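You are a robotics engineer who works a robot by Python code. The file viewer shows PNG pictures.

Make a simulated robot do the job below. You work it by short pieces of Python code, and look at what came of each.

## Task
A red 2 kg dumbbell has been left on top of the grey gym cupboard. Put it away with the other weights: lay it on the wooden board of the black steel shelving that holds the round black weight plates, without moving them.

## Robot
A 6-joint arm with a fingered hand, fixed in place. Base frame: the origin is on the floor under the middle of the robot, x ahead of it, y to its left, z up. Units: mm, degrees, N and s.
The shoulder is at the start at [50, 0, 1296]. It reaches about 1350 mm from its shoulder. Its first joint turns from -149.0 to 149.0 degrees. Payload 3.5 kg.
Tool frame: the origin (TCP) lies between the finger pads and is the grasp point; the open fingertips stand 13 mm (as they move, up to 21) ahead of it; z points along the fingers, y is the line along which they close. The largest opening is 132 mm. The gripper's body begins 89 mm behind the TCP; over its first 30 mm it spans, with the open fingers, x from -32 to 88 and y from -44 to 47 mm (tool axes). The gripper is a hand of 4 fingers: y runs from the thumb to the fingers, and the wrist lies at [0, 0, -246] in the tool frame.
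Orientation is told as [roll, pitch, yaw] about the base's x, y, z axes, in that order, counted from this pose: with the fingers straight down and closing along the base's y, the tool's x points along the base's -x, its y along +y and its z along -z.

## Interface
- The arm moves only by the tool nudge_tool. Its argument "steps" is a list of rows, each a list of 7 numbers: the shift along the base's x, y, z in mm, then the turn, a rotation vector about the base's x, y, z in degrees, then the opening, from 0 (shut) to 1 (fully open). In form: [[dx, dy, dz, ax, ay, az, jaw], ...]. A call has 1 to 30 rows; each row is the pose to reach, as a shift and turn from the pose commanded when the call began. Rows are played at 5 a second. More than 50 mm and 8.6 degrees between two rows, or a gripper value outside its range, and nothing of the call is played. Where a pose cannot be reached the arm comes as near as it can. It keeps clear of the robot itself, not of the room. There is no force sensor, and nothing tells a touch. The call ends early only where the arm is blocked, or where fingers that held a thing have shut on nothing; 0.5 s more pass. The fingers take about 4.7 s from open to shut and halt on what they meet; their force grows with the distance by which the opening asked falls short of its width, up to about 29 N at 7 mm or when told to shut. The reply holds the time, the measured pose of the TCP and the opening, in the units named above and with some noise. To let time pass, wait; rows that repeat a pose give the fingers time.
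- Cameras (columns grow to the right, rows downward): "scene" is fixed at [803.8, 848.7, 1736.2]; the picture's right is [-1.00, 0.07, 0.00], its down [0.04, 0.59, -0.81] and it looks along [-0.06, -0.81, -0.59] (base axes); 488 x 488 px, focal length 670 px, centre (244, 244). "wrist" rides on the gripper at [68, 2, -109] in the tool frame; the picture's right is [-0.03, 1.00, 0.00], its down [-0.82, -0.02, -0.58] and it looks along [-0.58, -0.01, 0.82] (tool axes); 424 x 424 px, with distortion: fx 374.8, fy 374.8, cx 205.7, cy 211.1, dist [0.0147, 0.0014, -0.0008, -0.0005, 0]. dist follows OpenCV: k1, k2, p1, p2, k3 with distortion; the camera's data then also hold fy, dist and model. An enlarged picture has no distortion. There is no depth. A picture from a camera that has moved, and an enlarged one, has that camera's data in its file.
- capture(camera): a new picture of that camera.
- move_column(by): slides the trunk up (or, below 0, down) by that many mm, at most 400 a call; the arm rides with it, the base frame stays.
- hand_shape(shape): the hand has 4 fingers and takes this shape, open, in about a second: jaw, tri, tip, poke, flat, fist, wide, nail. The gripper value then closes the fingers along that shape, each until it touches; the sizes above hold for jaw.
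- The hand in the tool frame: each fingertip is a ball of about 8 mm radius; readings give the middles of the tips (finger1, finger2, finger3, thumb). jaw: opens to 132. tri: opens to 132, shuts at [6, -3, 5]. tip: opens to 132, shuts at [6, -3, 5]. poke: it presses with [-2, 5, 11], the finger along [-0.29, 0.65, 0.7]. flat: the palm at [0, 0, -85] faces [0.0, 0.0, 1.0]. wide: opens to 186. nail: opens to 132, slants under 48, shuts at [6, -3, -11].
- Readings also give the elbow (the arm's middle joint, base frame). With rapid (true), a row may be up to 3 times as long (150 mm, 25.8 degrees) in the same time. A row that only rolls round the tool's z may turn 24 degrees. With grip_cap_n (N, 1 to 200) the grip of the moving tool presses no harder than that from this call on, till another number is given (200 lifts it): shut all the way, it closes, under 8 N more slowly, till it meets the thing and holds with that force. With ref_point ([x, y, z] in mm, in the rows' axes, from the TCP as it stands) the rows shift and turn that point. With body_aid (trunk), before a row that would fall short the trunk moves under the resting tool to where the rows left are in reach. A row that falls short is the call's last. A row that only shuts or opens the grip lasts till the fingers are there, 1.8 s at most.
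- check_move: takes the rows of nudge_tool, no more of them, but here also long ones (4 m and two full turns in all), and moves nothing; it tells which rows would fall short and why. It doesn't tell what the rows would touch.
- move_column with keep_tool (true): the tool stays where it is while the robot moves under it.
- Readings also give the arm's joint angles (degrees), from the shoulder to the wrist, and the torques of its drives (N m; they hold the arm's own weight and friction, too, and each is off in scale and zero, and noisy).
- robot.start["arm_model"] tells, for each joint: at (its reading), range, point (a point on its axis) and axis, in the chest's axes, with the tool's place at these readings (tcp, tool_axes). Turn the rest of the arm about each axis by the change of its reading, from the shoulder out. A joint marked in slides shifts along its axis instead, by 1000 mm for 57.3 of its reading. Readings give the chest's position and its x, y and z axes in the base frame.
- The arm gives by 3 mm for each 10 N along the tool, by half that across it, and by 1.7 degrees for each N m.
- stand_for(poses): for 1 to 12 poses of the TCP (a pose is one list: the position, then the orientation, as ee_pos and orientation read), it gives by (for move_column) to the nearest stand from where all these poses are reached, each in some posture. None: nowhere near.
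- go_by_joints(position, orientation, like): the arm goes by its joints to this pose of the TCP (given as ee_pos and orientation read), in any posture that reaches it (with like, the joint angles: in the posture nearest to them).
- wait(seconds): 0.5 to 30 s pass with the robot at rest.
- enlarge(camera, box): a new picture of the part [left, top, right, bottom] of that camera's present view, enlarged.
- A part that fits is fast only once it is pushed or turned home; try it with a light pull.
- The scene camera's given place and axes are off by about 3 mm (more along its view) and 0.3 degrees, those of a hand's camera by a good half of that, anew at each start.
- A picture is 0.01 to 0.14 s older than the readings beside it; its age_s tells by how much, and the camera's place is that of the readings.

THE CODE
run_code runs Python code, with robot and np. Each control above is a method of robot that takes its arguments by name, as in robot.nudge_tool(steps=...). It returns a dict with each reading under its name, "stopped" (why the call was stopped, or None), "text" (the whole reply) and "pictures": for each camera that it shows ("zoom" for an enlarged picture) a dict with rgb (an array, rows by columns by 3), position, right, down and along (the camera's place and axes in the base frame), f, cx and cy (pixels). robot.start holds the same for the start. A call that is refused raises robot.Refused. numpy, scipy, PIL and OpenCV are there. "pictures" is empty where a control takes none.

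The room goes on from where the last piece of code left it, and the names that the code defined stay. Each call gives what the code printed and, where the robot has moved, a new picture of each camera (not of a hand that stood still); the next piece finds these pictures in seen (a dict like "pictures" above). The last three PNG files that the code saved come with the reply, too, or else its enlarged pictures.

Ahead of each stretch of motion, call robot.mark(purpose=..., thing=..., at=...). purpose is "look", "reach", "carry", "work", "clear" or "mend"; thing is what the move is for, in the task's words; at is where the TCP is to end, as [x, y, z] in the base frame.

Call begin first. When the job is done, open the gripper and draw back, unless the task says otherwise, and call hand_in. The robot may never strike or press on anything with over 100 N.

Request:
begin()

```text
The code runs in /workdir/runs/start0.
t: 0.0
ee_pos: [700.2, -402.5, 1049.4]
orientation: [0.0, 0.0, 0.0]
width: 131.9
shape: jaw
fingertips: [[18.1, 73.8, 5.0], [-17.8, 74.5, 5.3], [-17.9, -74.6, 5.0], [17.4, -74.5, 4.5]]
joint angles: [31.8, 0.0, 8.2, 8.2, 0.0, -90.0, -121.8]
joint torques: [-0.09, -0.02, 0.31, 0.22, -0.03, 0.01, 0.0]
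elbow: [615.4, -348.5, 1295.2]
trunk travel left (down, up): [-961.0, 9.0]
chest position: [0.4, 0.3, 1296.9]
chest axes: [[1.0, 0.0, 0.0], [0.0, 1.0, 0.0], [0.0, 0.0, 1.0]]
at 0 s; pictures: scene, wrist
```

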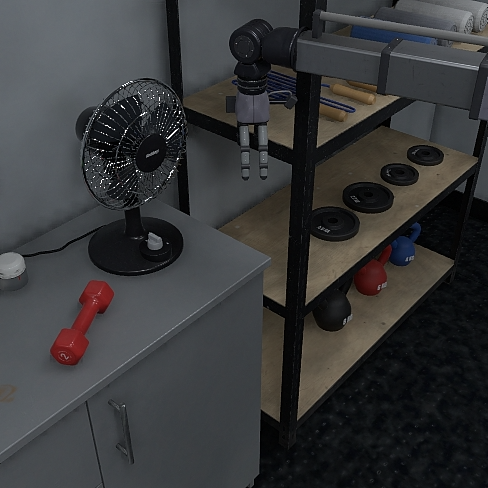

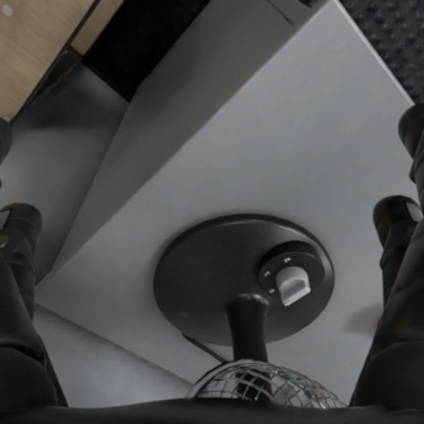

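```python
s=robot.start
for k,v in s.items():
    if k!='pictures': print(k,v)
for c,p in s['pictures'].items():
    print(c,{k:v for k,v in p.items() if k!='rgb'})
from PIL import Image
r=robot.enlarge(camera='scene',box=[0,0,488,488])
print(r['pictures']['zoom']['rgb'].shape)
Image.fromarray(s['pictures']['scene']['rgb']).resize((1220,1220),Image.LANCZOS).save('a.png')
z1=robot.enlarge(camera='scene',box=[30,265,140,375])['pictures']['zoom']
Image.fromarray(z1['rgb']).save('b.png')
z2=robot.enlarge(camera='scene',box=[200,100,488,388])['pictures']['zoom']
Image.fromarray(z2['rgb']).save('c.png')
print({k:v for k,v in z1.items() if k!='rgb'})
```

```text
stopped None
text t: 0.0
ee_pos: [700.2, -402.5, 1049.4]
orientation: [0.0, 0.0, 0.0]
width: 131.9
shape: jaw
fingertips: [[18.1, 73.8, 5.0], [-17.8, 74.5, 5.3], [-17.9, -74.6, 5.0], [17.4, -74.5, 4.5]]
joint angles: [31.8, 0.0, 8.2, 8.2, 0.0, -90.0, -121.8]
joint torques: [-0.09, -0.02, 0.31, 0.22, -0.03, 0.01, 0.0]
elbow: [615.4, -348.5, 1295.2]
trunk travel left (down, up): [-961.0, 9.0]
chest position: [0.4, 0.3, 1296.9]
chest axes: [[1.0, 0.0, 0.0], [0.0, 1.0, 0.0], [0.0, 0.0, 1.0]]
t 0.0
ee_pos [700.2, -402.5, 1049.4]
orientation [0.0, 0.0, 0.0]
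width 131.9
shape jaw
fingertips [[18.1, 73.8, 5.0], [-17.8, 74.5, 5.3], [-17.9, -74.6, 5.0], [17.4, -74.5, 4.5]]
joint angles [31.8, 0.0, 8.2, 8.2, 0.0, -90.0, -121.8]
joint torques [-0.09, -0.02, 0.31, 0.22, -0.03, 0.01, 0.0]
elbow [615.4, -348.5, 1295.2]
trunk travel left (down, up) [-961.0, 9.0]
chest position [0.4, 0.3, 1296.9]
chest axes [[1.0, 0.0, 0.0], [0.0, 1.0, 0.0], [0.0, 0.0, 1.0]]
arm_model {'at': [31.78, 0.0, 8.15, 8.15, 0.0, -90.0, -121.78], 'range': [[-147.0, 147.0], [0.0, 0.0], [0.0, 18.0], [0.0, 18.0], [-164.0, 164.0], [-115.0, 115.0], [-172.0, 172.0]], 'point': [[50.0, 0.0, -110.0], [50.0, 0.0, 0.0], [477.0, -264.6, 0.0], [615.0, -350.1, 0.0], [615.0, -350.1, 0.0], [700.0, -402.7, 0.0], [700.0, -402.7, -65.0]], 'axis': [[0.0, 0.0, -1.0], [0.0, 0.0, 0.0], [0.8501, -0.5267, 0.0], [0.8501, -0.5267, 0.0], [0.8501, -0.5267, 0.0], [-0.5267, -0.8501, 0.0], [-0.0001, 0.0, -1.0]], 'slides': [False, False, True, True, False, False, False], 'tcp': [700.0, -402.7, -246.4], 'tool_axes': [[-1.0, 0.0, 0.0001], [0.0, 1.0, 0.0], [-0.0001, 0.0, -1.0]]}
scene {'position': array([ 803.8,  848.7, 1736.2]), 'right': array([-0.9975,  0.0712,  0.    ]), 'down': array([ 0.0419,  0.5873, -0.8083]), 'along': array([-0.0576, -0.8062, -0.5888]), 'f': 670.4, 'cx': 244.0, 'cy': 244.0, 'age_s': 0.037}
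wrist {'position': array([ 632. , -400.7, 1158.1]), 'right': array([2.610e-02, 9.997e-01, 7.000e-04]), 'down': array([ 0.8163, -0.0217,  0.5773]), 'along': array([ 0.5771, -0.0146, -0.8165]), 'f': 374.8, 'cx': 205.7, 'cy': 211.1, 'fy': 374.8, 'dist': array([ 0.0147,  0.0014, -0.0008, -0.0005,  0.    ]), 'model': 'radial', 'age_s': 0.054}
(488, 488, 3)
{'position': array([ 803.8,  848.7, 1736.2]), 'right': array([-0.9975,  0.0712,  0.    ]), 'down': array([ 0.0419,  0.5873, -0.8083]), 'along': array([-0.0576, -0.8062, -0.5888]), 'f': 2974.1, 'cx': 949.4, 'cy': -93.2, 'age_s': 0.037}
at 0 s; pictures: a.png, b.png, c.png
```

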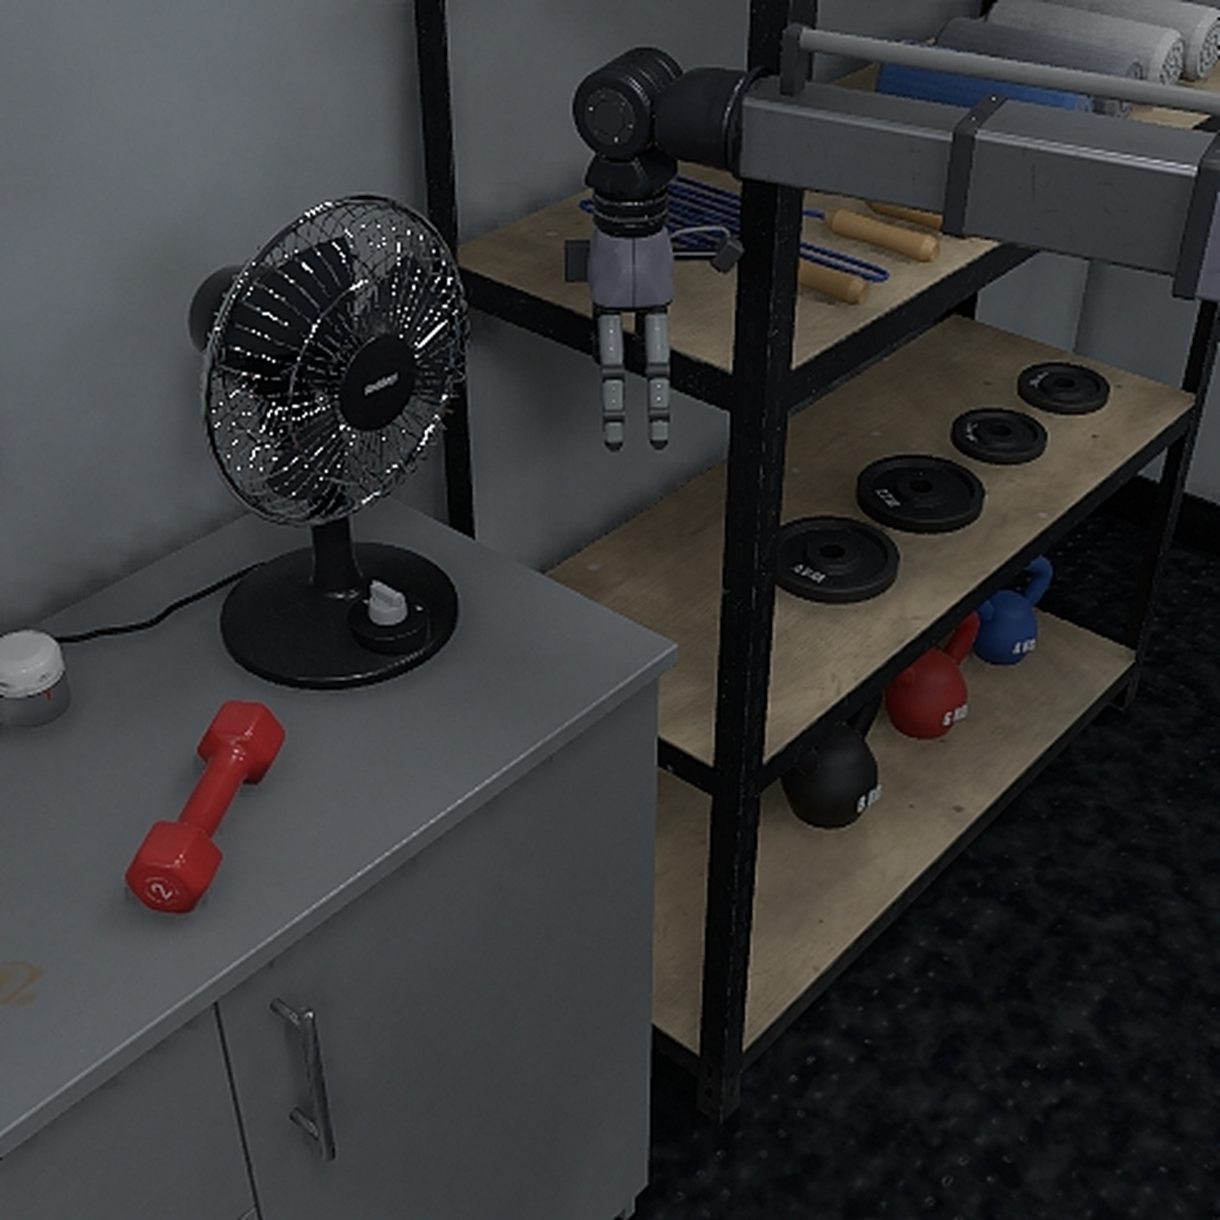

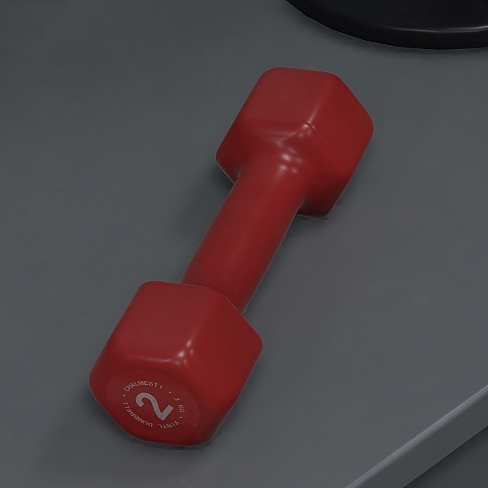

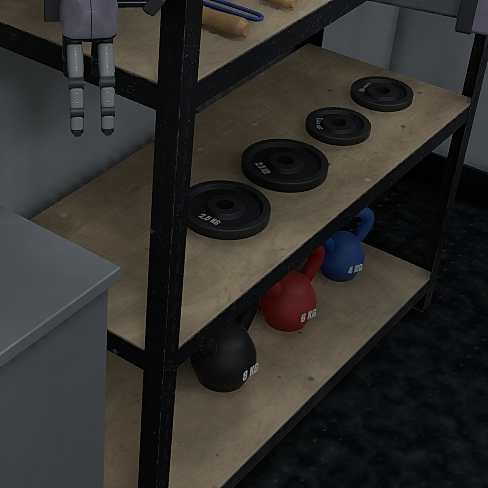

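```python
import cv2
def ray(p,u,v):
    if 'dist' in p and p.get('dist') is not None:
        K=np.array([[p['f'],0,p['cx']],[0,p.get('fy',p['f']),p['cy']],[0,0,1]])
        x,y=cv2.undistortPoints(np.array([[[u,v]]],float),K,np.array(p['dist']))[0,0]
    else:
        x=(u-p['cx'])/p['f'];y=(v-p['cy'])/p['f']
    d=np.array(p['along'])+x*np.array(p['right'])+y*np.array(p['down'])
    return np.array(p['position'],float),d/np.linalg.norm(d)
def onz(p,u,v,z):
    o,d=ray(p,u,v);return o+d*(z-o[2])/d[2]
def proj(p,X):
    q=np.array(X,float)-p['position'];z=q@p['along']
    return np.array([p['cx']+p['f']*(q@p['right'])/z,p['cy']+p['f']*(q@p['down'])/z])
def tri(*rs):
    A=np.zeros((3,3));b=np.zeros(3)
    for o,d in rs:
        M=np.eye(3)-np.outer(d,d);A+=M;b+=M@o
    X=np.linalg.solve(A,b)
    return X,[round(float(np.linalg.norm(np.cross(X-o,d))),1) for o,d in rs]
def zoom(cam,box,name,sc=2):
    z=robot.enlarge(camera=cam,box=box)['pictures']['zoom']
    im=z['rgb'].astype(float)/255
    im=(im**0.7*255).astype(np.uint8)
    Image.fromarray(im).resize((im.shape[1]*sc,im.shape[0]*sc),Image.BICUBIC).save(name)
    return z
S=s['pictures']['scene'];W0=s['pictures']['wrist']
zA=zoom('scene',[120,180,290,350],'a.png')
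zB=zoom('wrist',[0,0,424,424],'b.png')
zC=zoom('wrist',[0,0,180,180],'c.png')
for z in (zA,zB,zC): print({k:v for k,v in z.items() if k!='rgb'},z['rgb'].shape)
```

```text
{'position': array([ 803.8,  848.7, 1736.2]), 'right': array([-0.9975,  0.0712,  0.    ]), 'down': array([ 0.0419,  0.5873, -0.8083]), 'along': array([-0.0576, -0.8062, -0.5888]), 'f': 1924.4, 'cx': 356.0, 'cy': 183.7, 'age_s': 0.037} (488, 488, 3)
{'position': array([ 632. , -400.7, 1158.1]), 'right': array([2.610e-02, 9.997e-01, 7.000e-04]), 'down': array([ 0.8163, -0.0217,  0.5773]), 'along': array([ 0.5771, -0.0146, -0.8165]), 'f': 376.6, 'cx': 205.5, 'cy': 210.7, 'age_s': 0.054} (424, 424, 3)
{'position': array([ 632. , -400.7, 1158.1]), 'right': array([2.610e-02, 9.997e-01, 7.000e-04]), 'down': array([ 0.8163, -0.0217,  0.5773]), 'along': array([ 0.5771, -0.0146, -0.8165]), 'f': 887.5, 'cx': 484.4, 'cy': 496.8, 'age_s': 0.054} (424, 424, 3)
at 0 s; pictures: a.png, b.png, c.png
```

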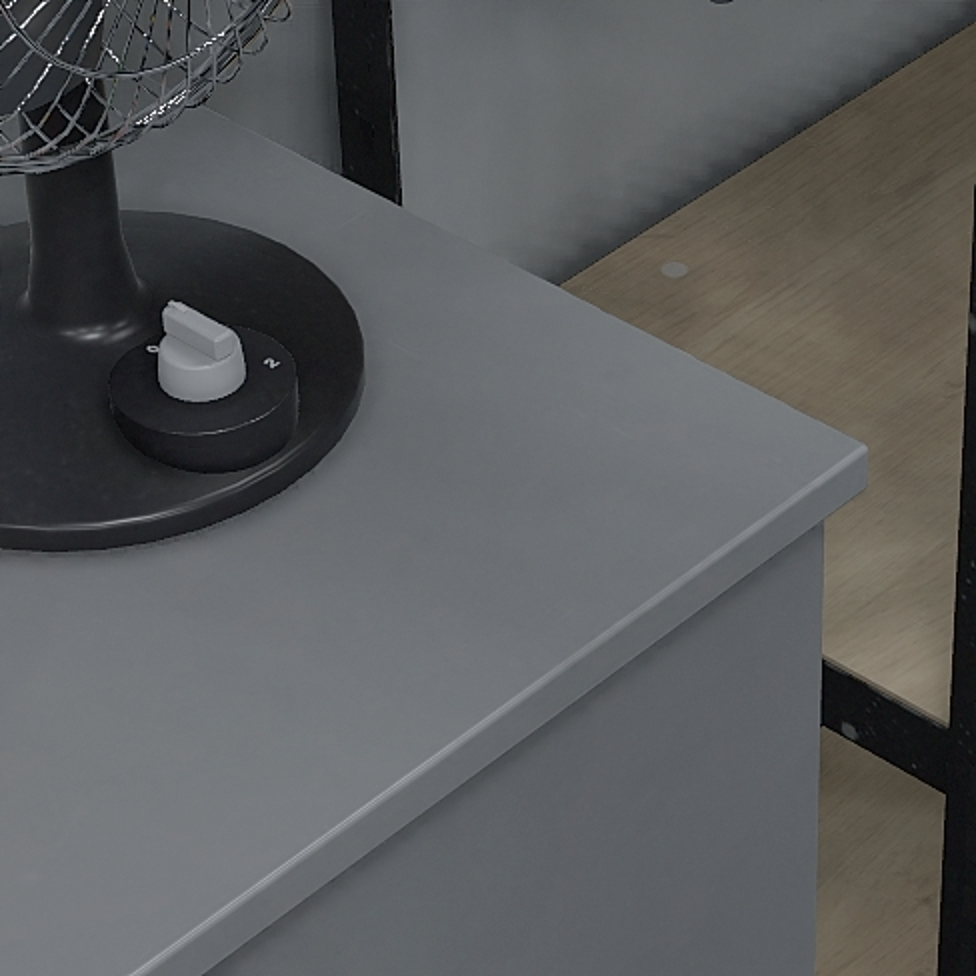

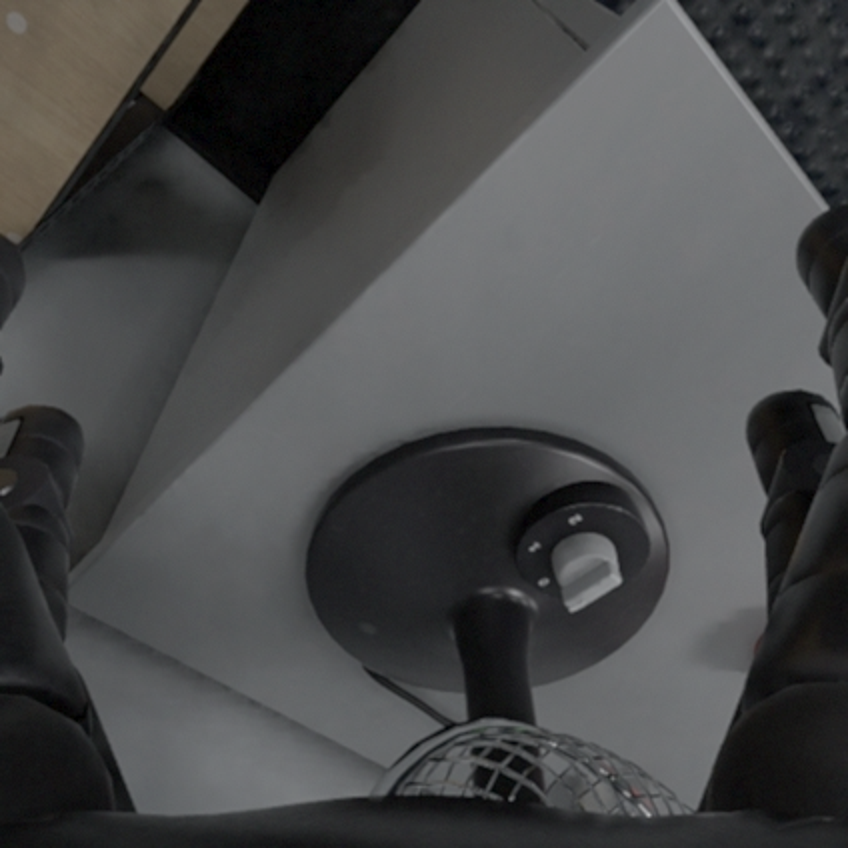

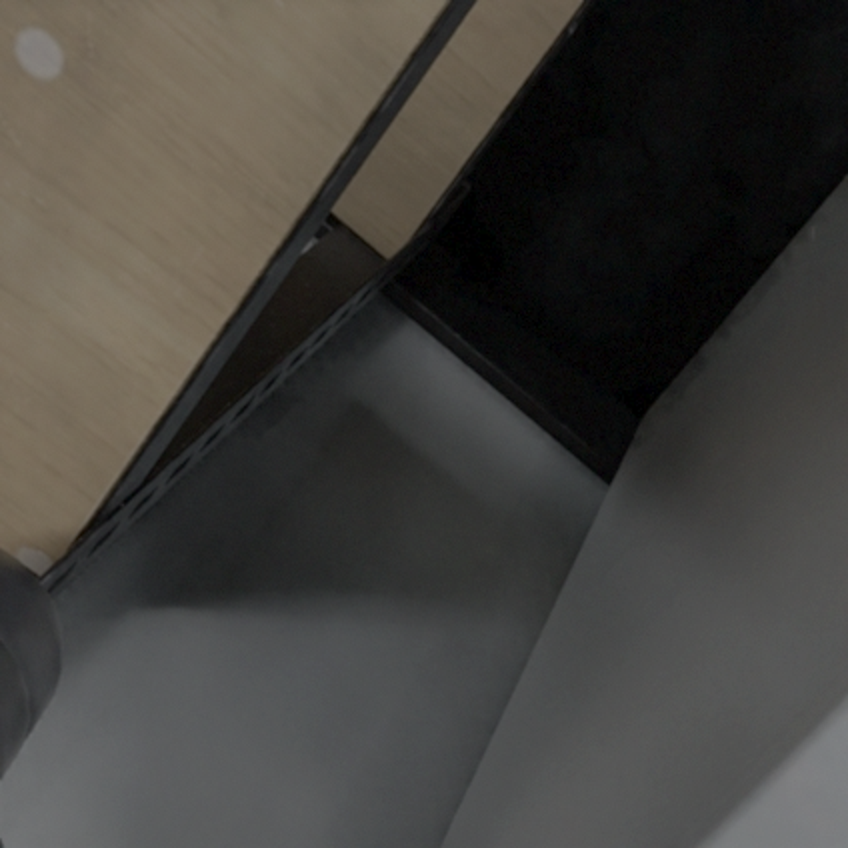

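```python
print('corner',tri(ray(zA,866/2,447/2),ray(zB,670/2,-4/2)))
print('2',tri(ray(zA,272/2,363/2),ray(zB,575/2,520/2)))
print('0',tri(ray(zA,153/2,349/2),ray(zB,544/2,582/2)))
zD=zoom('scene',[230,270,420,460],'a.png')
zE=zoom('scene',[160,50,360,250],'b.png')
zF=zoom('scene',[288,80,488,280],'c.png')
```

```text
corner (array([ 664.0467618 , -308.61384436,  850.79241272]), [1.6, 1.6])
2 (array([ 884.81058905, -327.60639466,  887.26944195]), [0.5, 0.5])
0 (array([ 929.31649838, -339.45076305,  886.87219751]), [1.2, 1.2])
at 0 s; pictures: a.png, b.png, c.png
```

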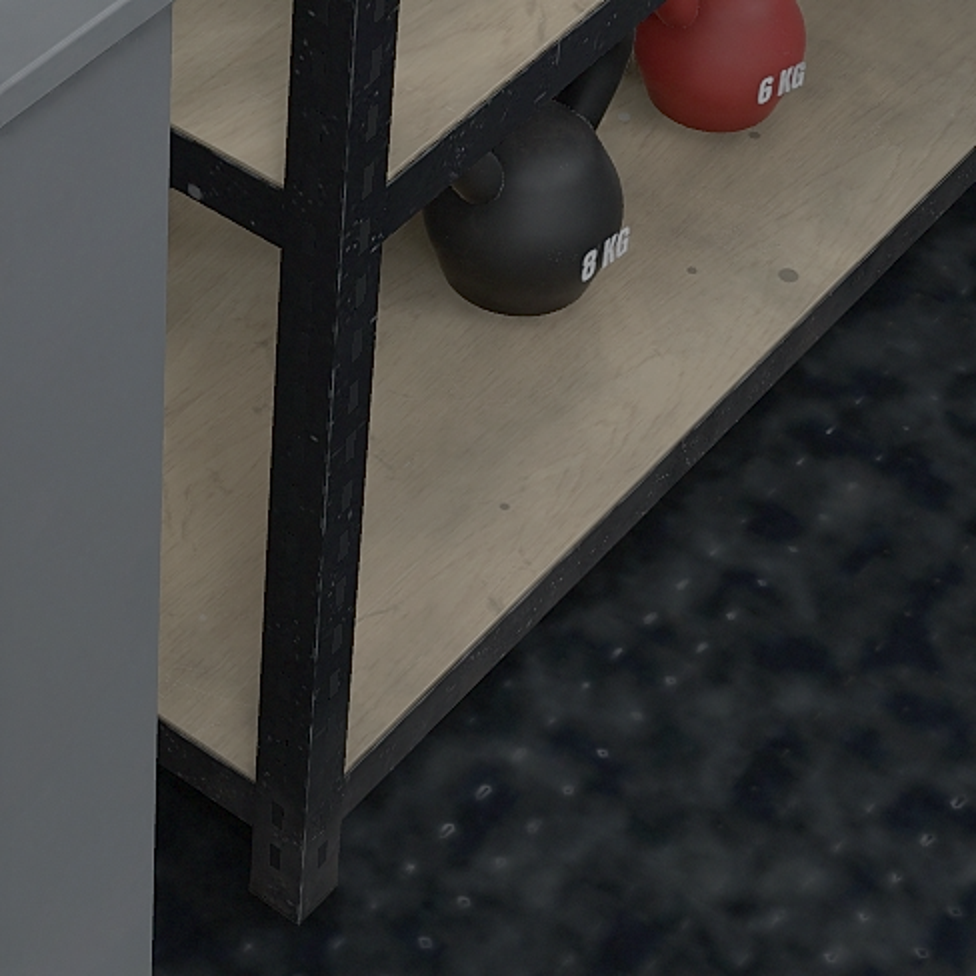

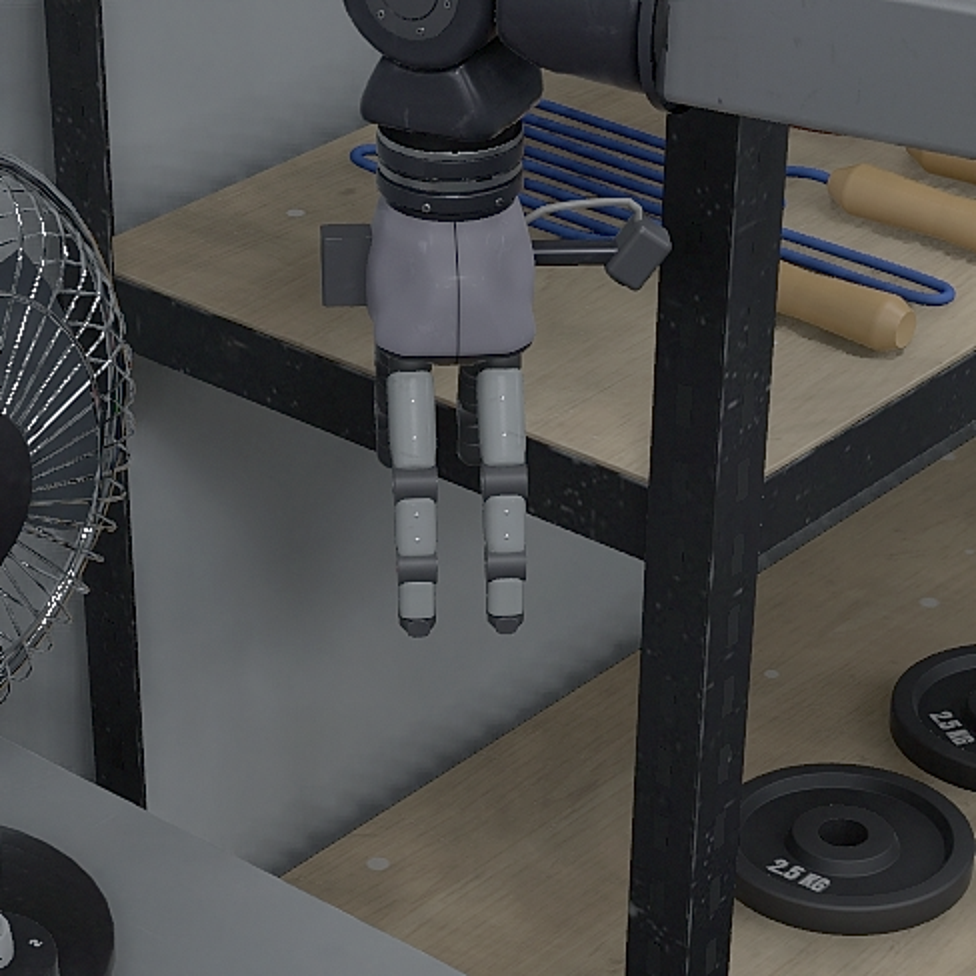

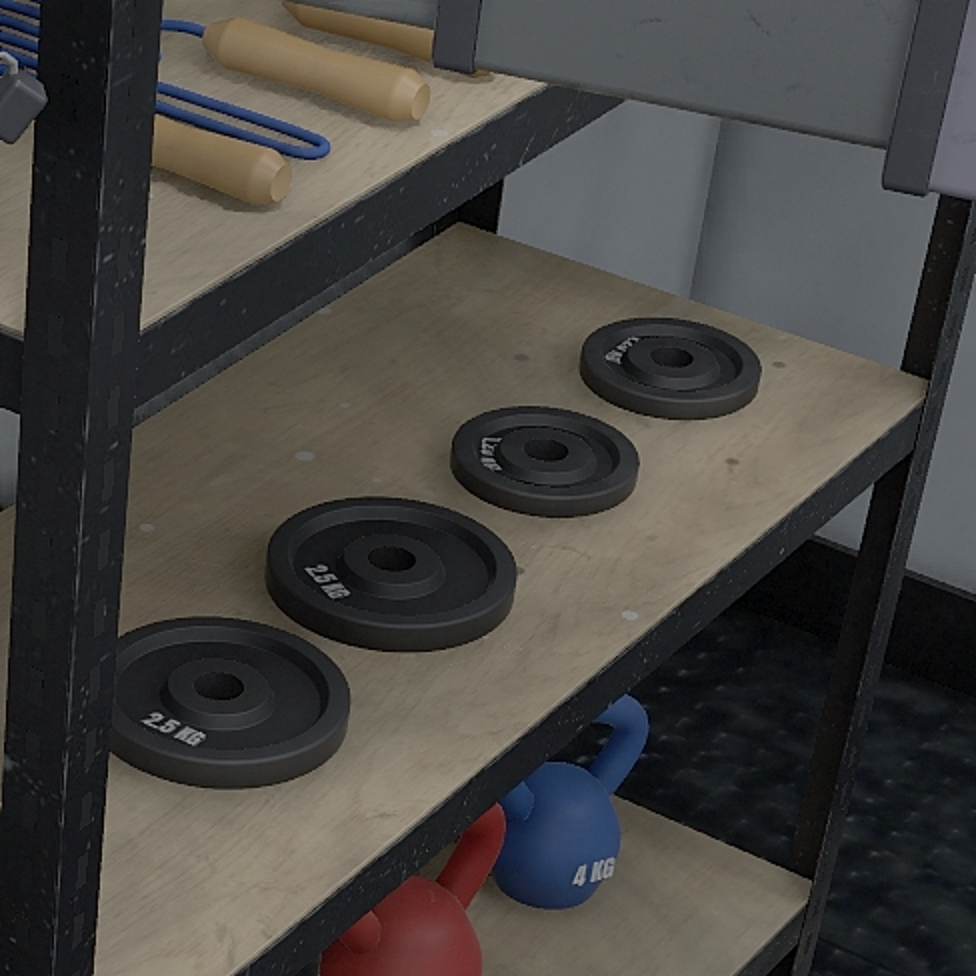

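```python
np.set_printoptions(precision=1,suppress=True)
P0=onz(zD,150,462,0);print('post foot',P0, onz(zD,249/2,890/2,0),onz(zD,337/2,888/2,0))
for z in (100,500,600,1000,1100,1300): print(z,proj(zD,P0+[0,0,z])*2,proj(zE,P0+[0,0,z])*2)
def inter(a,b,c,d):
    l=np.cross(np.r_[a,1],np.r_[b,1]);m=np.cross(np.r_[c,1],np.r_[d,1]);x=np.cross(l,m);return x[:2]/x[2]
def hz(p,uv):
    return tri(ray(p,*uv),(P0,np.array([0,0,1.])))
c0=inter((160,716),(256,786),(346,778),(976,150));print(c0,hz(zD,c0/2))
c1=inter((171,128),(284,192),(388,183),(603,0));print(c1,hz(zD,c1/2))
c2=inter((118,275),(648,484),(765,478),(976,353));print(c2,hz(zE,c2/2))
c2b=inter((140,357),(643,558),(760,556),(976,420));print(c2b,hz(zE,c2b/2))
print('cupboard', [onz(zA,u/2,v/2,850) for u,v in [(866,447),(130,974),(205,108)]],onz(S,0,1147/2.5,850))
for z in (560,580,600):
  print(z,'front',[onz(zF,u/2,v/2,z) for u,v in [(233,975),(924,402)]],onz(zD,194,91.5,z),'back',onz(zF,229,111,z),onz(zE,140,439,z))
```

```text
post foot [ 574.  -439.6    0. ] [ 601.9 -466.4    0. ] [ 548.3 -464.    -0. ]
100 [306.9 817. ] [ 633.2 1849.8]
500 [338.  317.2] [ 662.7 1375. ]
600 [347.1 170.8] [ 671.3 1236. ]
1000 [ 390.7 -530.5] [712.8 569.8]
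1100 [ 403.9 -742. ] [725.3 368.8]
1300 [  433.7 -1222.1] [753.6 -87.3]
[303.3 820.5] (array([ 574.9, -439.8,   96.4]), [0.9, 0.9])
[340.1 223.8] (array([ 574.9, -439.8,  564.3]), [0.9, 0.9])
[712.2 509.3] (array([ 574.9, -439.8, 1030.8]), [0.9, 0.9])
[712.6 585.8] (array([ 573.8, -439.6,  991.6]), [0.2, 0.2])
cupboard [array([ 662.4, -309.3,  850. ]), array([927.3, -47.7, 850. ]), array([ 921.5, -569.6,  850. ])] [1137.1  175.6  850. ]
560 front [array([ 446.6, -575.4,  560. ]), array([ -179.5, -1197.2,   560. ])] [ 546.1 -473.9  560. ] back [   91.2 -1513.2   560. ] [ 765.  -840.9  560. ]
580 front [array([ 452.7, -551.1,  580. ]), array([ -162.8, -1162.4,   580. ])] [ 550.5 -451.4  580. ] back [  103.3 -1473.1   580. ] [ 765.7 -812.2  580. ]
600 front [array([ 458.8, -526.9,  600. ]), array([ -146.1, -1127.6,   600. ])] [ 554.9 -429.   600. ] back [  115.4 -1432.9   600. ] [ 766.4 -783.4  600. ]
at 0 s; pictures: none, as the robot has not moved
```

```python
ua=np.array([-.7095,-.7047,0]);ub=np.array([.7047,-.7095,0])
def sh(X): X=np.array(X,float);return np.array([(X-P0)@ua,(X-P0)@ub,X[2]])
def unsh(a,b,z): return P0+a*ua+b*ub+[0,0,z]
for uv in [(219,686),(391,558),(545,450),(671,357)]:
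    print('plate',sh(onz(zF,uv[0]/2,uv[1]/2,587)))
for uv in [(350,690),(219,617),(222,766),(130,738)]:
    print('rim1',sh(onz(zF,uv[0]/2,uv[1]/2,587)))
for uv in [(222,787),(130,760),(300,772)]:
    print('rim1 foot',sh(onz(zF,uv[0]/2,uv[1]/2,565)))
print('far corner',sh(onz(zF,229,111,565)),sh(onz(zF,462,201,565)),'back edge',sh(onz(zE,140,439,565)))
print('shoulder',sh([50,0,0]))
print('wrist view board',[sh(onz(zC,u/2,v/2,565)) for u,v in [(445,0),(70,550),(38,52)]])
zG=zoom('scene',[35,272,135,372],'a.png')
zH=zoom('scene',[30,65,250,285],'b.png')
zI=zoom('scene',[215,0,395,180],'c.png')
```

```text
plate [388.2 160.3 587. ]
plate [588.3 161.7 587. ]
plate [780.8 158.3 587. ]
plate [960.6 158.8 587. ]
rim1 [438.4  95.9 587. ]
rim1 [453.8 206.2 587. ]
rim1 [318.2 109.1 587. ]
rim1 [305.5 168.6 587. ]
rim1 foot [326.6 112.8 565. ]
rim1 foot [312.7 172.1 565. ]
rim1 foot [371.1  85.7 565. ]
far corner [1090.   416.5  565. ] [1059.4    3.3  565. ] back edge [142.1 414.3 565. ]
shoulder [  62.  -681.2    0. ]
wrist view board [array([ -1. , 164.3, 565. ]), array([ -2. , 395.4, 565. ]), array([ 78.8, 259.3, 565. ])]
at 0 s; pictures: a.png, b.png, c.png
```

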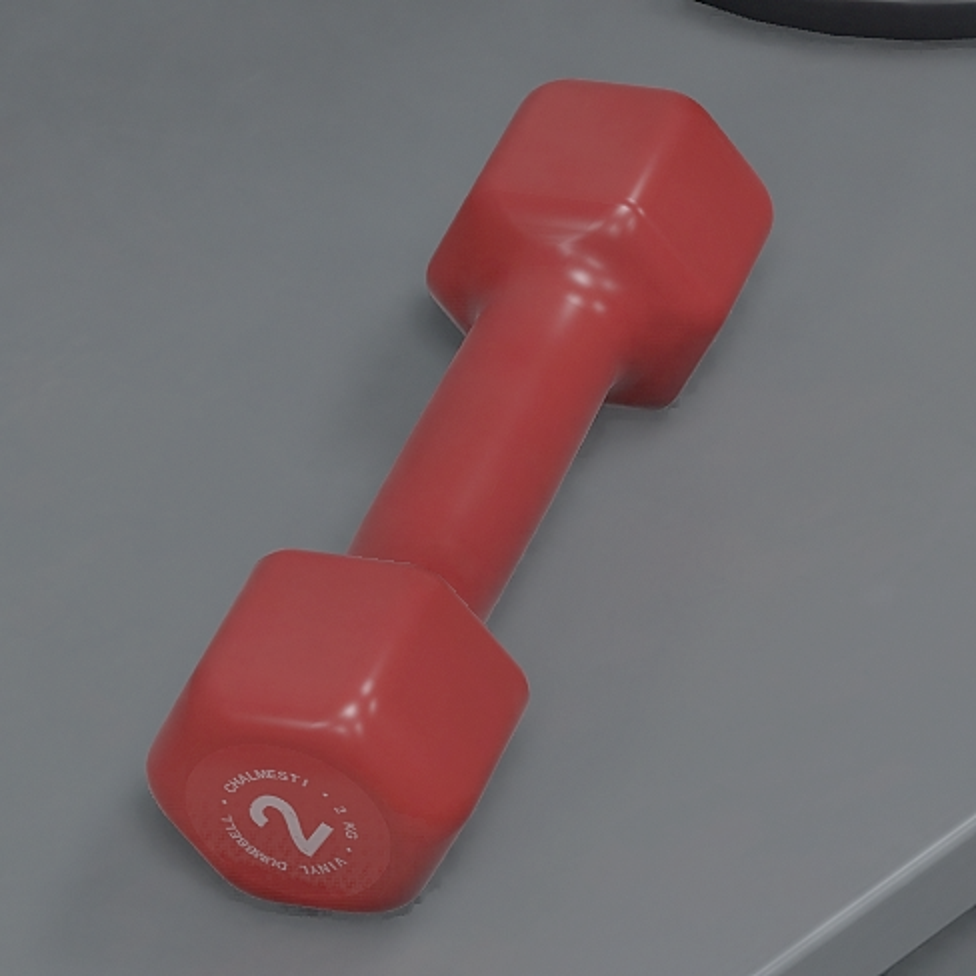

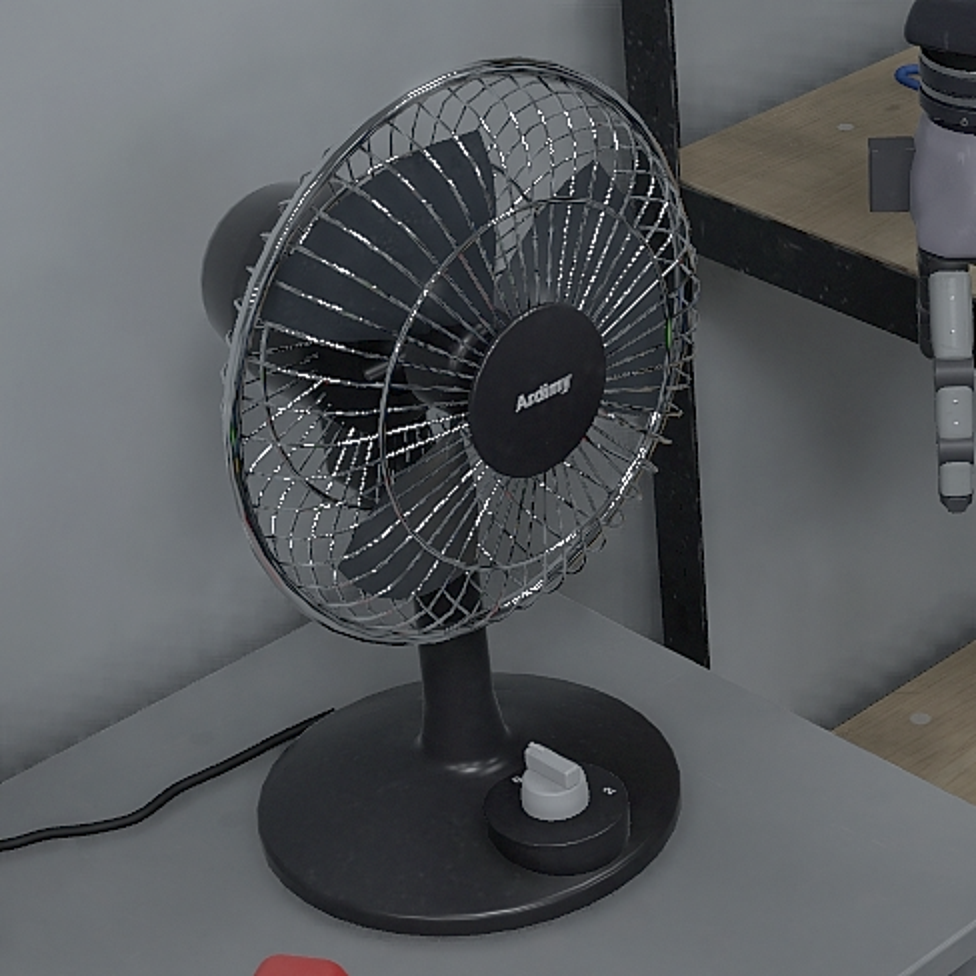

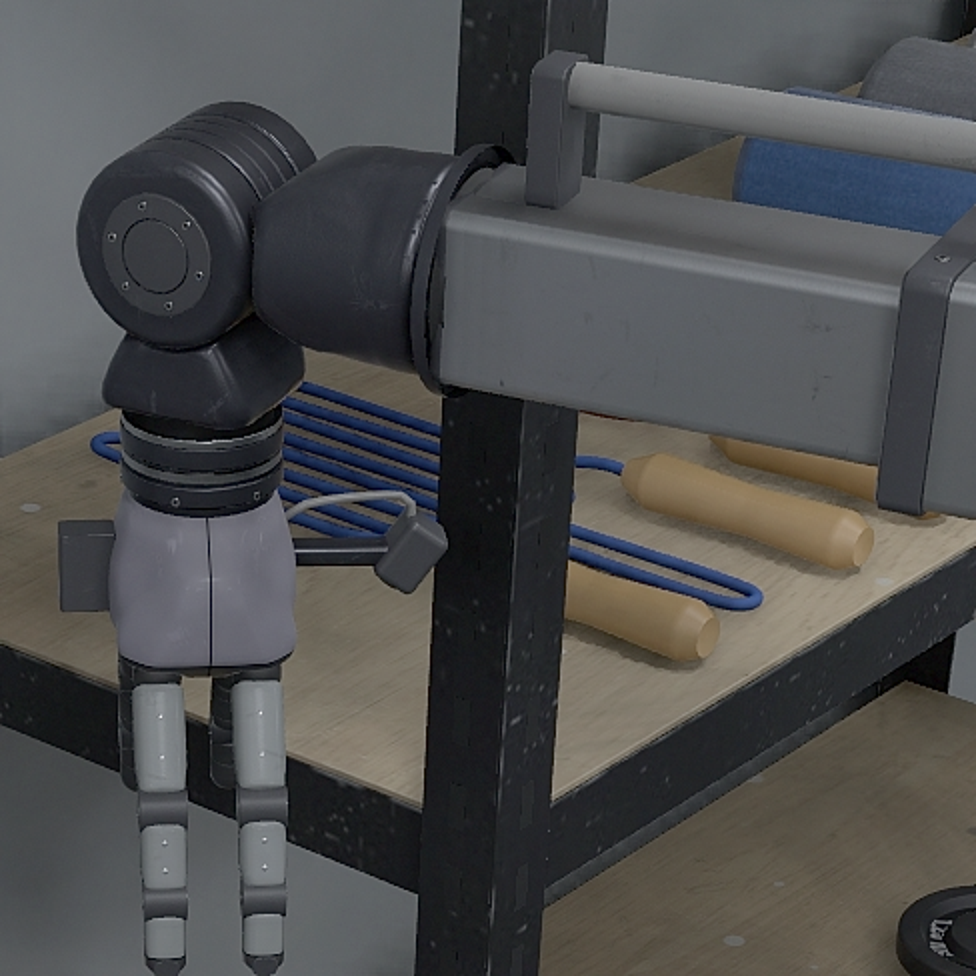

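```python
from scipy.optimize import minimize, least_squares
def redmask(rgb):
    a=cv2.GaussianBlur(rgb.astype(np.float32),(0,0),0.7);return ((a[...,0]>1.35*a[...,1]+4)&(a[...,0]>1.35*a[...,2]+4))
def dparts(p,z0=850):
    x,y,th,L,hl,R,r,ch=p
    ax=np.array([np.cos(np.radians(th)),np.sin(np.radians(th)),0]);n=np.array([-ax[1],ax[0],0]);up=np.array([0,0,1.])
    C=np.array([x,y,z0+R])  # R half across flats
    rr=6
    hexp=[]
    for k in range(6):
        c=(R-rr)/np.cos(np.pi/6)*np.array([np.cos(k*np.pi/3),np.sin(k*np.pi/3)])
        for d in np.radians([-30,-15,0,15,30]): hexp.append(c+rr*np.array([np.cos(k*np.pi/3+d),np.sin(k*np.pi/3+d)]))
    hexp=np.array(hexp);H=hexp[:,:1]*n+hexp[:,1:]*up
    t=np.linspace(0,2*np.pi,40);Ci=np.cos(t)[:,None]*n+np.sin(t)[:,None]*up
    parts=[]
    for sg in(1,-1):
        parts.append(np.vstack([C+sg*ax*(L/2-ch)+H,C+sg*ax*(L/2-hl+ch)+H,C+sg*ax*L/2+Ci*R*.8,C+sg*ax*(L/2-hl)+Ci*R*.8]))
    parts.append(np.vstack([C+ax*(L/2-hl)+r*Ci,C-ax*(L/2-hl)+r*Ci]))
    return parts
def projN(p,X):
    q=X-p['position'];z=q@p['along']
    return np.c_[p['cx']+p['f']*(q@p['right'])/z,p['cy']+p['f']*(q@p['down'])/z]
def rend(cam,parts,ss=2):
    h,w=cam['rgb'].shape[:2];m=np.zeros((h*ss,w*ss),np.uint8)
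    for X in parts:
        hull=cv2.convexHull(((projN(cam,X)*ss-.5)*16).astype(np.int32));cv2.fillConvexPoly(m,hull,255,cv2.LINE_8,4)
    return cv2.resize(m,(w,h),interpolation=cv2.INTER_AREA)/255.
from scipy.ndimage import binary_fill_holes
M=binary_fill_holes(redmask(zG['rgb'])).astype(float)
c=onz(zG,475/2,490/2,882);print(c, onz(zG,289/2,824/2,882))
p0=np.array([c[0],c[1],84,205,55,32,16,5])
f=lambda p:np.abs(rend(zG,dparts(p))-M).sum()
for i in range(3):
    r=minimize(f,p0,method='Nelder-Mead',options=dict(initial_simplex=np.vstack([p0,p0+np.eye(8)*3]),maxfev=900));p0=r.x;print(r.x,r.fun)
DP=r.x
im=zG['rgb'].copy();e=cv2.Canny((rend(zG,dparts(DP))*255).astype(np.uint8),50,100)>0;im[e]=[0,255,0]
Image.fromarray(im).resize((976,976)).save('a.png')
# fan
print('fan base',onz(zH,258/2,815/2,860),onz(zH,681/2,785/2,860),'stem',tri(ray(zH,466/2,760/2),ray(zB,495/2,612/2)))
rim=np.array([(520,58),(400,105),(300,205),(245,310),(225,420),(245,530),(310,615),(405,645),(500,615),(620,490),(680,350),(685,230),(640,120),(580,70)])/2
def circ(q):
    cx,cy,cz,R,az,el=q;n=np.array([np.cos(el)*np.cos(az),np.cos(el)*np.sin(az),np.sin(el)]);return np.array([cx,cy,cz]),n,R
def res(q):
    C,n,R=circ(q);o=[]
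    for cam,pts in((zH,rim),(zB,np.array([(378,790),(420,745),(485,718)])/2)):
        for u,v in pts:
            O,d=ray(cam,u,v);X=O+d*((C-O)@n)/(d@n);o.append(np.linalg.norm(X-C)-R)
    return o
rr=least_squares(res,[930,-370,1100,130,2.3,0]);print(rr.x[:4],np.degrees(rr.x[4:]),rr.fun)
# arm: points in the arm's vertical plane
ad=np.array([.8501,-.5267,0]);an=np.array([.5267,.8501,0]);Wc=np.array([700,-402.7,1295.6])
def onarm(cam,u,v,off=0):
    O,d=ray(cam,u,v);X=O+d*((Wc+an*off-O)@an)/(d@an);return np.array([(X-Wc)@ad,(X-Wc)[2]])
print('bracket top',onarm(zI,280,30),'rod',onarm(zI,450,66),'bracket foot',onarm(zI,277,97))
print('pitch cap',tri(ray(zI,77,128),(Wc,an))[0]-Wc)
for off in (25,30,35,40):print(off,onarm(zI,350,122,off),onarm(zI,350,215,off))
```

```text
[1036.2  -95.1  882. ] [1058.9   -8.4  882. ]
[1037.7 -102.8   75.8  194.2   59.7   27.8   14.6   19.1] 3389.192156862745
[1037.6 -103.8   75.8  187.2   47.3   27.8   14.6    7.3] 686.756862745098
[1037.6 -103.8   75.8  187.3   47.4   27.8   14.6    7.4] 681.0039215686274
fan base [1061.1 -357.9  860. ] [ 852.1 -368.5  860. ] stem (array([ 956.2, -363.5,  883.2]), [1.1, 1.1])
[ 930.2 -340.4 1115.1  134.7] [135.3  -1.2] [ 1.3 -1.8 -0.9  1.2  1.2 -0.7 -1.7  0.1  0.1 -2.6  0.   0.  -0.4  1.1
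 -2.1  0.3  4.8]
bracket top [-131.4   77.4] rod [-246.8   71.4] bracket foot [-132.3   33.7]
pitch cap [17.2 27.2  0.4]
25 [-193.1   34.7] [-198.9  -26.7]
30 [-194.8   36.6] [-200.6  -24.5]
35 [-196.6   38.4] [-202.3  -22.4]
40 [-198.3   40.3] [-204.   -20.3]
at 0 s; pictures: a.png
```

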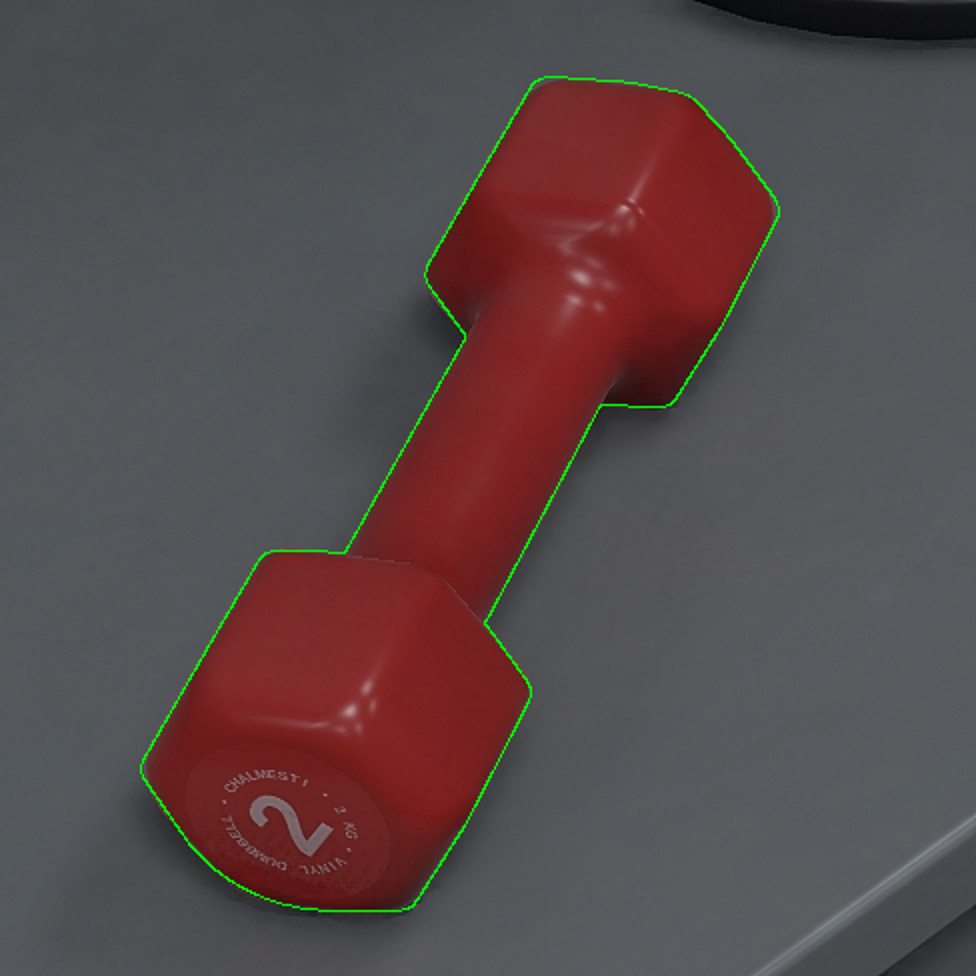

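```python
from scipy.interpolate import CubicSpline, PchipInterpolator
from scipy.spatial.transform import Rotation as Rot
from math import comb
def bez(P,t):
    P=np.array(P,float);n=len(P)-1;t=np.asarray(t)[:,None]
    return sum(comb(n,i)*t**i*(1-t)**(n-i)*P[i] for i in range(n+1))
def ease(n):
    t=np.arange(1,n+1)/n;return (1-np.cos(np.pi*t))/2
def along(pts,n):
    d=np.r_[0,np.cumsum(np.linalg.norm(np.diff(pts[:,:3],axis=0),axis=1))];e=ease(n)*d[-1]
    return np.array([np.interp(e,d,pts[:,k]) for k in range(pts.shape[1])]).T
cmd=np.array([700.,-402.7,1049.6]);cyaw=0.
goal=np.array([1037.6,-103.8,965]);n=22
pts=along(bez([cmd,[740,-170,1050],[930,-104,1030],goal],np.linspace(0,1,200)),n)
e=ease(n)
rows=[[*(p-cmd),0,0,-104.2*k,1-0.47*k] for p,k in zip(pts,e)]
rows=np.array(rows).tolist()
ck=robot.check_move(steps=rows);print(ck['text'])
print(robot.stand_for(poses=[[1037.6,-103.8,872,0,0,-104.2]])['text'])
T=unsh(175,160,590);print(T)
print(robot.stand_for(poses=[[*T,0,0,-45.2]])['text'])
print(pts)
```

```text
would fall short: row 9, 10, 11, 12, 13, 14, 15, 16, 17, 18, 19, 20, 21, 22 (row 9: the arm can't take that pose from this posture; short by 34.0 mm and 7.0 degrees; no clear posture reaches the last pose from here; with body_aid the robot looks for a place from which the rows are in reach)
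fingertips at the last pose, as now bent (base frame): [[1114.0, -105.0, 960.0], [1105.0, -139.0, 960.0], [961.0, -103.0, 960.0], [970.0, -68.0, 960.0]]
by: None
[ 562.6 -676.5  590. ]
by: None
[[ 700.4 -400.2 1049.6]
 [ 701.8 -392.7 1049.6]
 [ 704.4 -380.4 1049.6]
 [ 708.5 -363.6 1049.5]
 [ 714.6 -343.  1049.2]
 [ 723.1 -319.  1048.6]
 [ 734.8 -292.7 1047.7]
 [ 749.9 -265.1 1046.2]
 [ 768.9 -237.4 1044. ]
 [ 791.5 -210.7 1040.8]
 [ 817.3 -186.2 1036.7]
 [ 845.5 -164.7 1031.4]
 [ 875.  -146.7 1025.1]
 [ 904.6 -132.4 1017.7]
 [ 933.  -121.6 1009.5]
 [ 959.4 -114.  1000.8]
 [ 982.7 -109.   992. ]
 [1002.3 -106.   983.5]
 [1017.7 -104.5  976.1]
 [1028.8 -104.   970.1]
 [1035.4 -103.8  966.3]
 [1037.6 -103.8  965. ]]
at 0 s; pictures: scene, wrist
```

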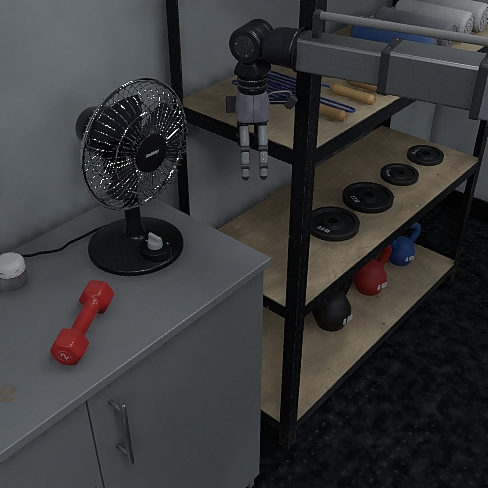

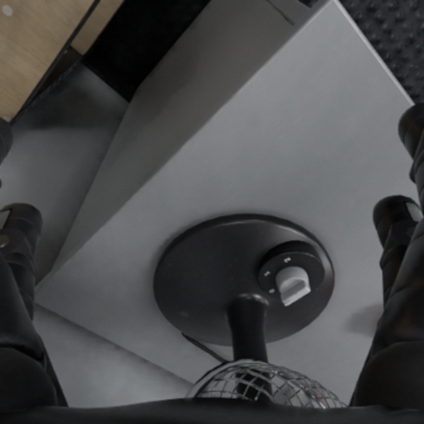

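```python
def ck(rows):
    r=robot.check_move(steps=np.array(rows,float).tolist());print(np.array(rows[-1]),'->',r['text'].split('\n')[0]);return r
r=ck([[0,0,0,0,0,-104,1]]);print({k:v for k,v in r.items() if k not in('pictures',)})
ck([[0,0,0,0,0,-45,1]]);ck([[0,0,0,0,0,45,1]]);ck([[0,0,0,0,0,76,1]])
for dz in(-3,-5,-10,-30,-80): ck([[0,0,dz,0,0,0,1]])
ck([[337.6,299,0,0,0,0,1]]);ck([[337.6,299,0,0,0,-104.2,1]])
for z in (1049.6,1000,950,900,875,872,850):
    print(z,robot.stand_for(poses=[[1037.6,-103.8,z,0,0,-104.2]])['text'])
```

```text
[   0    0    0    0    0 -104    1] -> every row is in reach
{'stopped': None, 'text': 'every row is in reach\nfingertips at the last pose, as now bent (base frame): [[776.0, -403.0, 1045.0], [767.0, -438.0, 1045.0], [624.0, -402.0, 1045.0], [633.0, -367.0, 1045.0]]', 'every row is in reach': '', 'fingertips at the last pose, as now bent (base frame)': [[776.0, -403.0, 1045.0], [767.0, -438.0, 1045.0], [624.0, -402.0, 1045.0], [633.0, -367.0, 1045.0]]}
[  0   0   0   0   0 -45   1] -> every row is in reach
[ 0  0  0  0  0 45  1] -> every row is in reach
[ 0  0  0  0  0 76  1] -> would fall short: row 1 (row 1: joint 6 at its end (1 is at the shoulder); short by 1.0 mm and 25.0 degrees; another posture of the arm reaches the last pose; with body_aid the robot looks for a place from which the rows are in reach)
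[ 0  0 -3  0  0  0  1] -> every row is in reach
[ 0  0 -5  0  0  0  1] -> would fall short: row 1 (row 1: the arm can't take that pose from this posture; short by 5.0 mm and 0.0 degrees; no clear posture reaches the last pose from here; with body_aid the robot looks for a place from which the rows are in reach)
[  0   0 -10   0   0   0   1] -> would fall short: row 1 (row 1: the arm can't take that pose from this posture; short by 10.0 mm and 0.0 degrees; no clear posture reaches the last pose from here; with body_aid the robot looks for a place from which the rows are in reach)
[  0   0 -30   0   0   0   1] -> would fall short: row 1 (row 1: the arm can't take that pose from this posture; short by 30.0 mm and 0.0 degrees; no clear posture reaches the last pose from here; with body_aid the robot looks for a place from which the rows are in reach)
[  0   0 -80   0   0   0   1] -> would fall short: row 1 (row 1: the arm can't take that pose from this posture; short by 79.0 mm and 0.0 degrees; no clear posture reaches the last pose from here; with body_aid the robot looks for a place from which the rows are in reach)
[337.6 299.    0.    0.    0.    0.    1. ] -> every row is in reach
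[ 337.6  299.     0.     0.     0.  -104.2    1. ] -> every row is in reach
1049.6 by: 0.0
1000 by: None
950 by: -100.0
900 by: None
875 by: None
872 by: None
850 by: -200.0
at 0 s; pictures: scene, wrist
```

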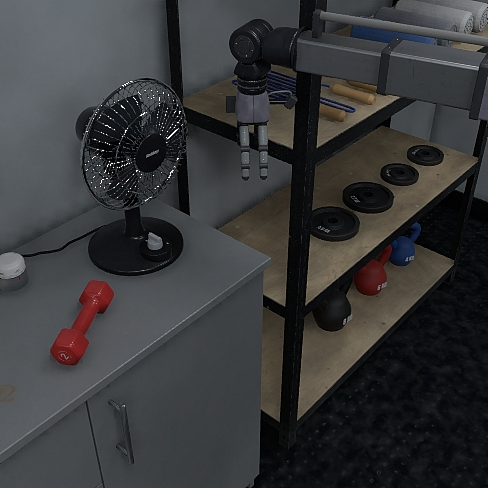

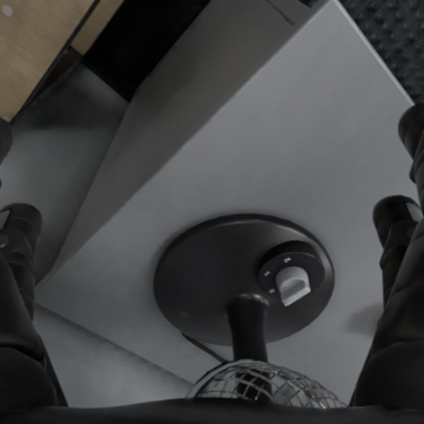

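```python
goal=np.array([1037.6,-103.8,1049.6]);n=21
pts=along(bez([cmd,[740,-190,1049.6],[900,-110,1049.6],goal],np.linspace(0,1,200)),n);e=ease(n)
rows=np.array([[*(p-cmd),0,0,-104.2*k,1-0.47*k] for p,k in zip(pts,e)]);rows[:,2]=0
r=ck(rows)
if 'every row' in r['text']:
    robot.mark(purpose='reach',thing='red 2 kg dumbbell',at=[1037.6,-103.8,873])
    r=robot.nudge_tool(steps=rows.tolist());print(r['text']);cmd=goal.copy();cyaw=-104.2
    W1=r['pictures']['wrist'];zW1=zoom('wrist',[0,0,424,424],'a.png')
```

```text
[ 337.6  298.9    0.     0.     0.  -104.2    0.5] -> every row is in reach
t: 4.7
ee_pos: [1038.0, -104.5, 1050.4]
orientation: [0.0, 0.2, -104.2]
width: 69.9
shape: jaw
fingertips: [[19.0, 42.9, 4.3], [-18.1, 43.2, 4.5], [-18.0, -42.9, 4.0], [17.8, -42.6, 4.8]]
joint angles: [6.0, 0.0, 14.7, 14.7, 0.1, -89.9, 8.2]
joint torques: [-0.15, 0.0, -0.02, -0.13, 0.0, 0.0, 0.01]
elbow: [935.5, -93.6, 1294.8]
joints allow a turn about the tool's z of: [160.0, -180.0]
trunk travel left (down, up): [-961.0, 9.0]
chest position: [0.4, 0.3, 1296.9]
chest axes: [[1.0, 0.0, 0.0], [0.0, 1.0, 0.0], [0.0, 0.0, 1.0]]
Traceback (most recent call last):
  File "code9", line 8, in <module>
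    W1=r['pictures']['wrist'];zW1=zoom('wrist',[0,0,424,424],'a.png')
       ~~~~~~~~~~~~~^^^^^^^^^
KeyError: 'wrist'
at 5 s; pictures: scene, wrist
```

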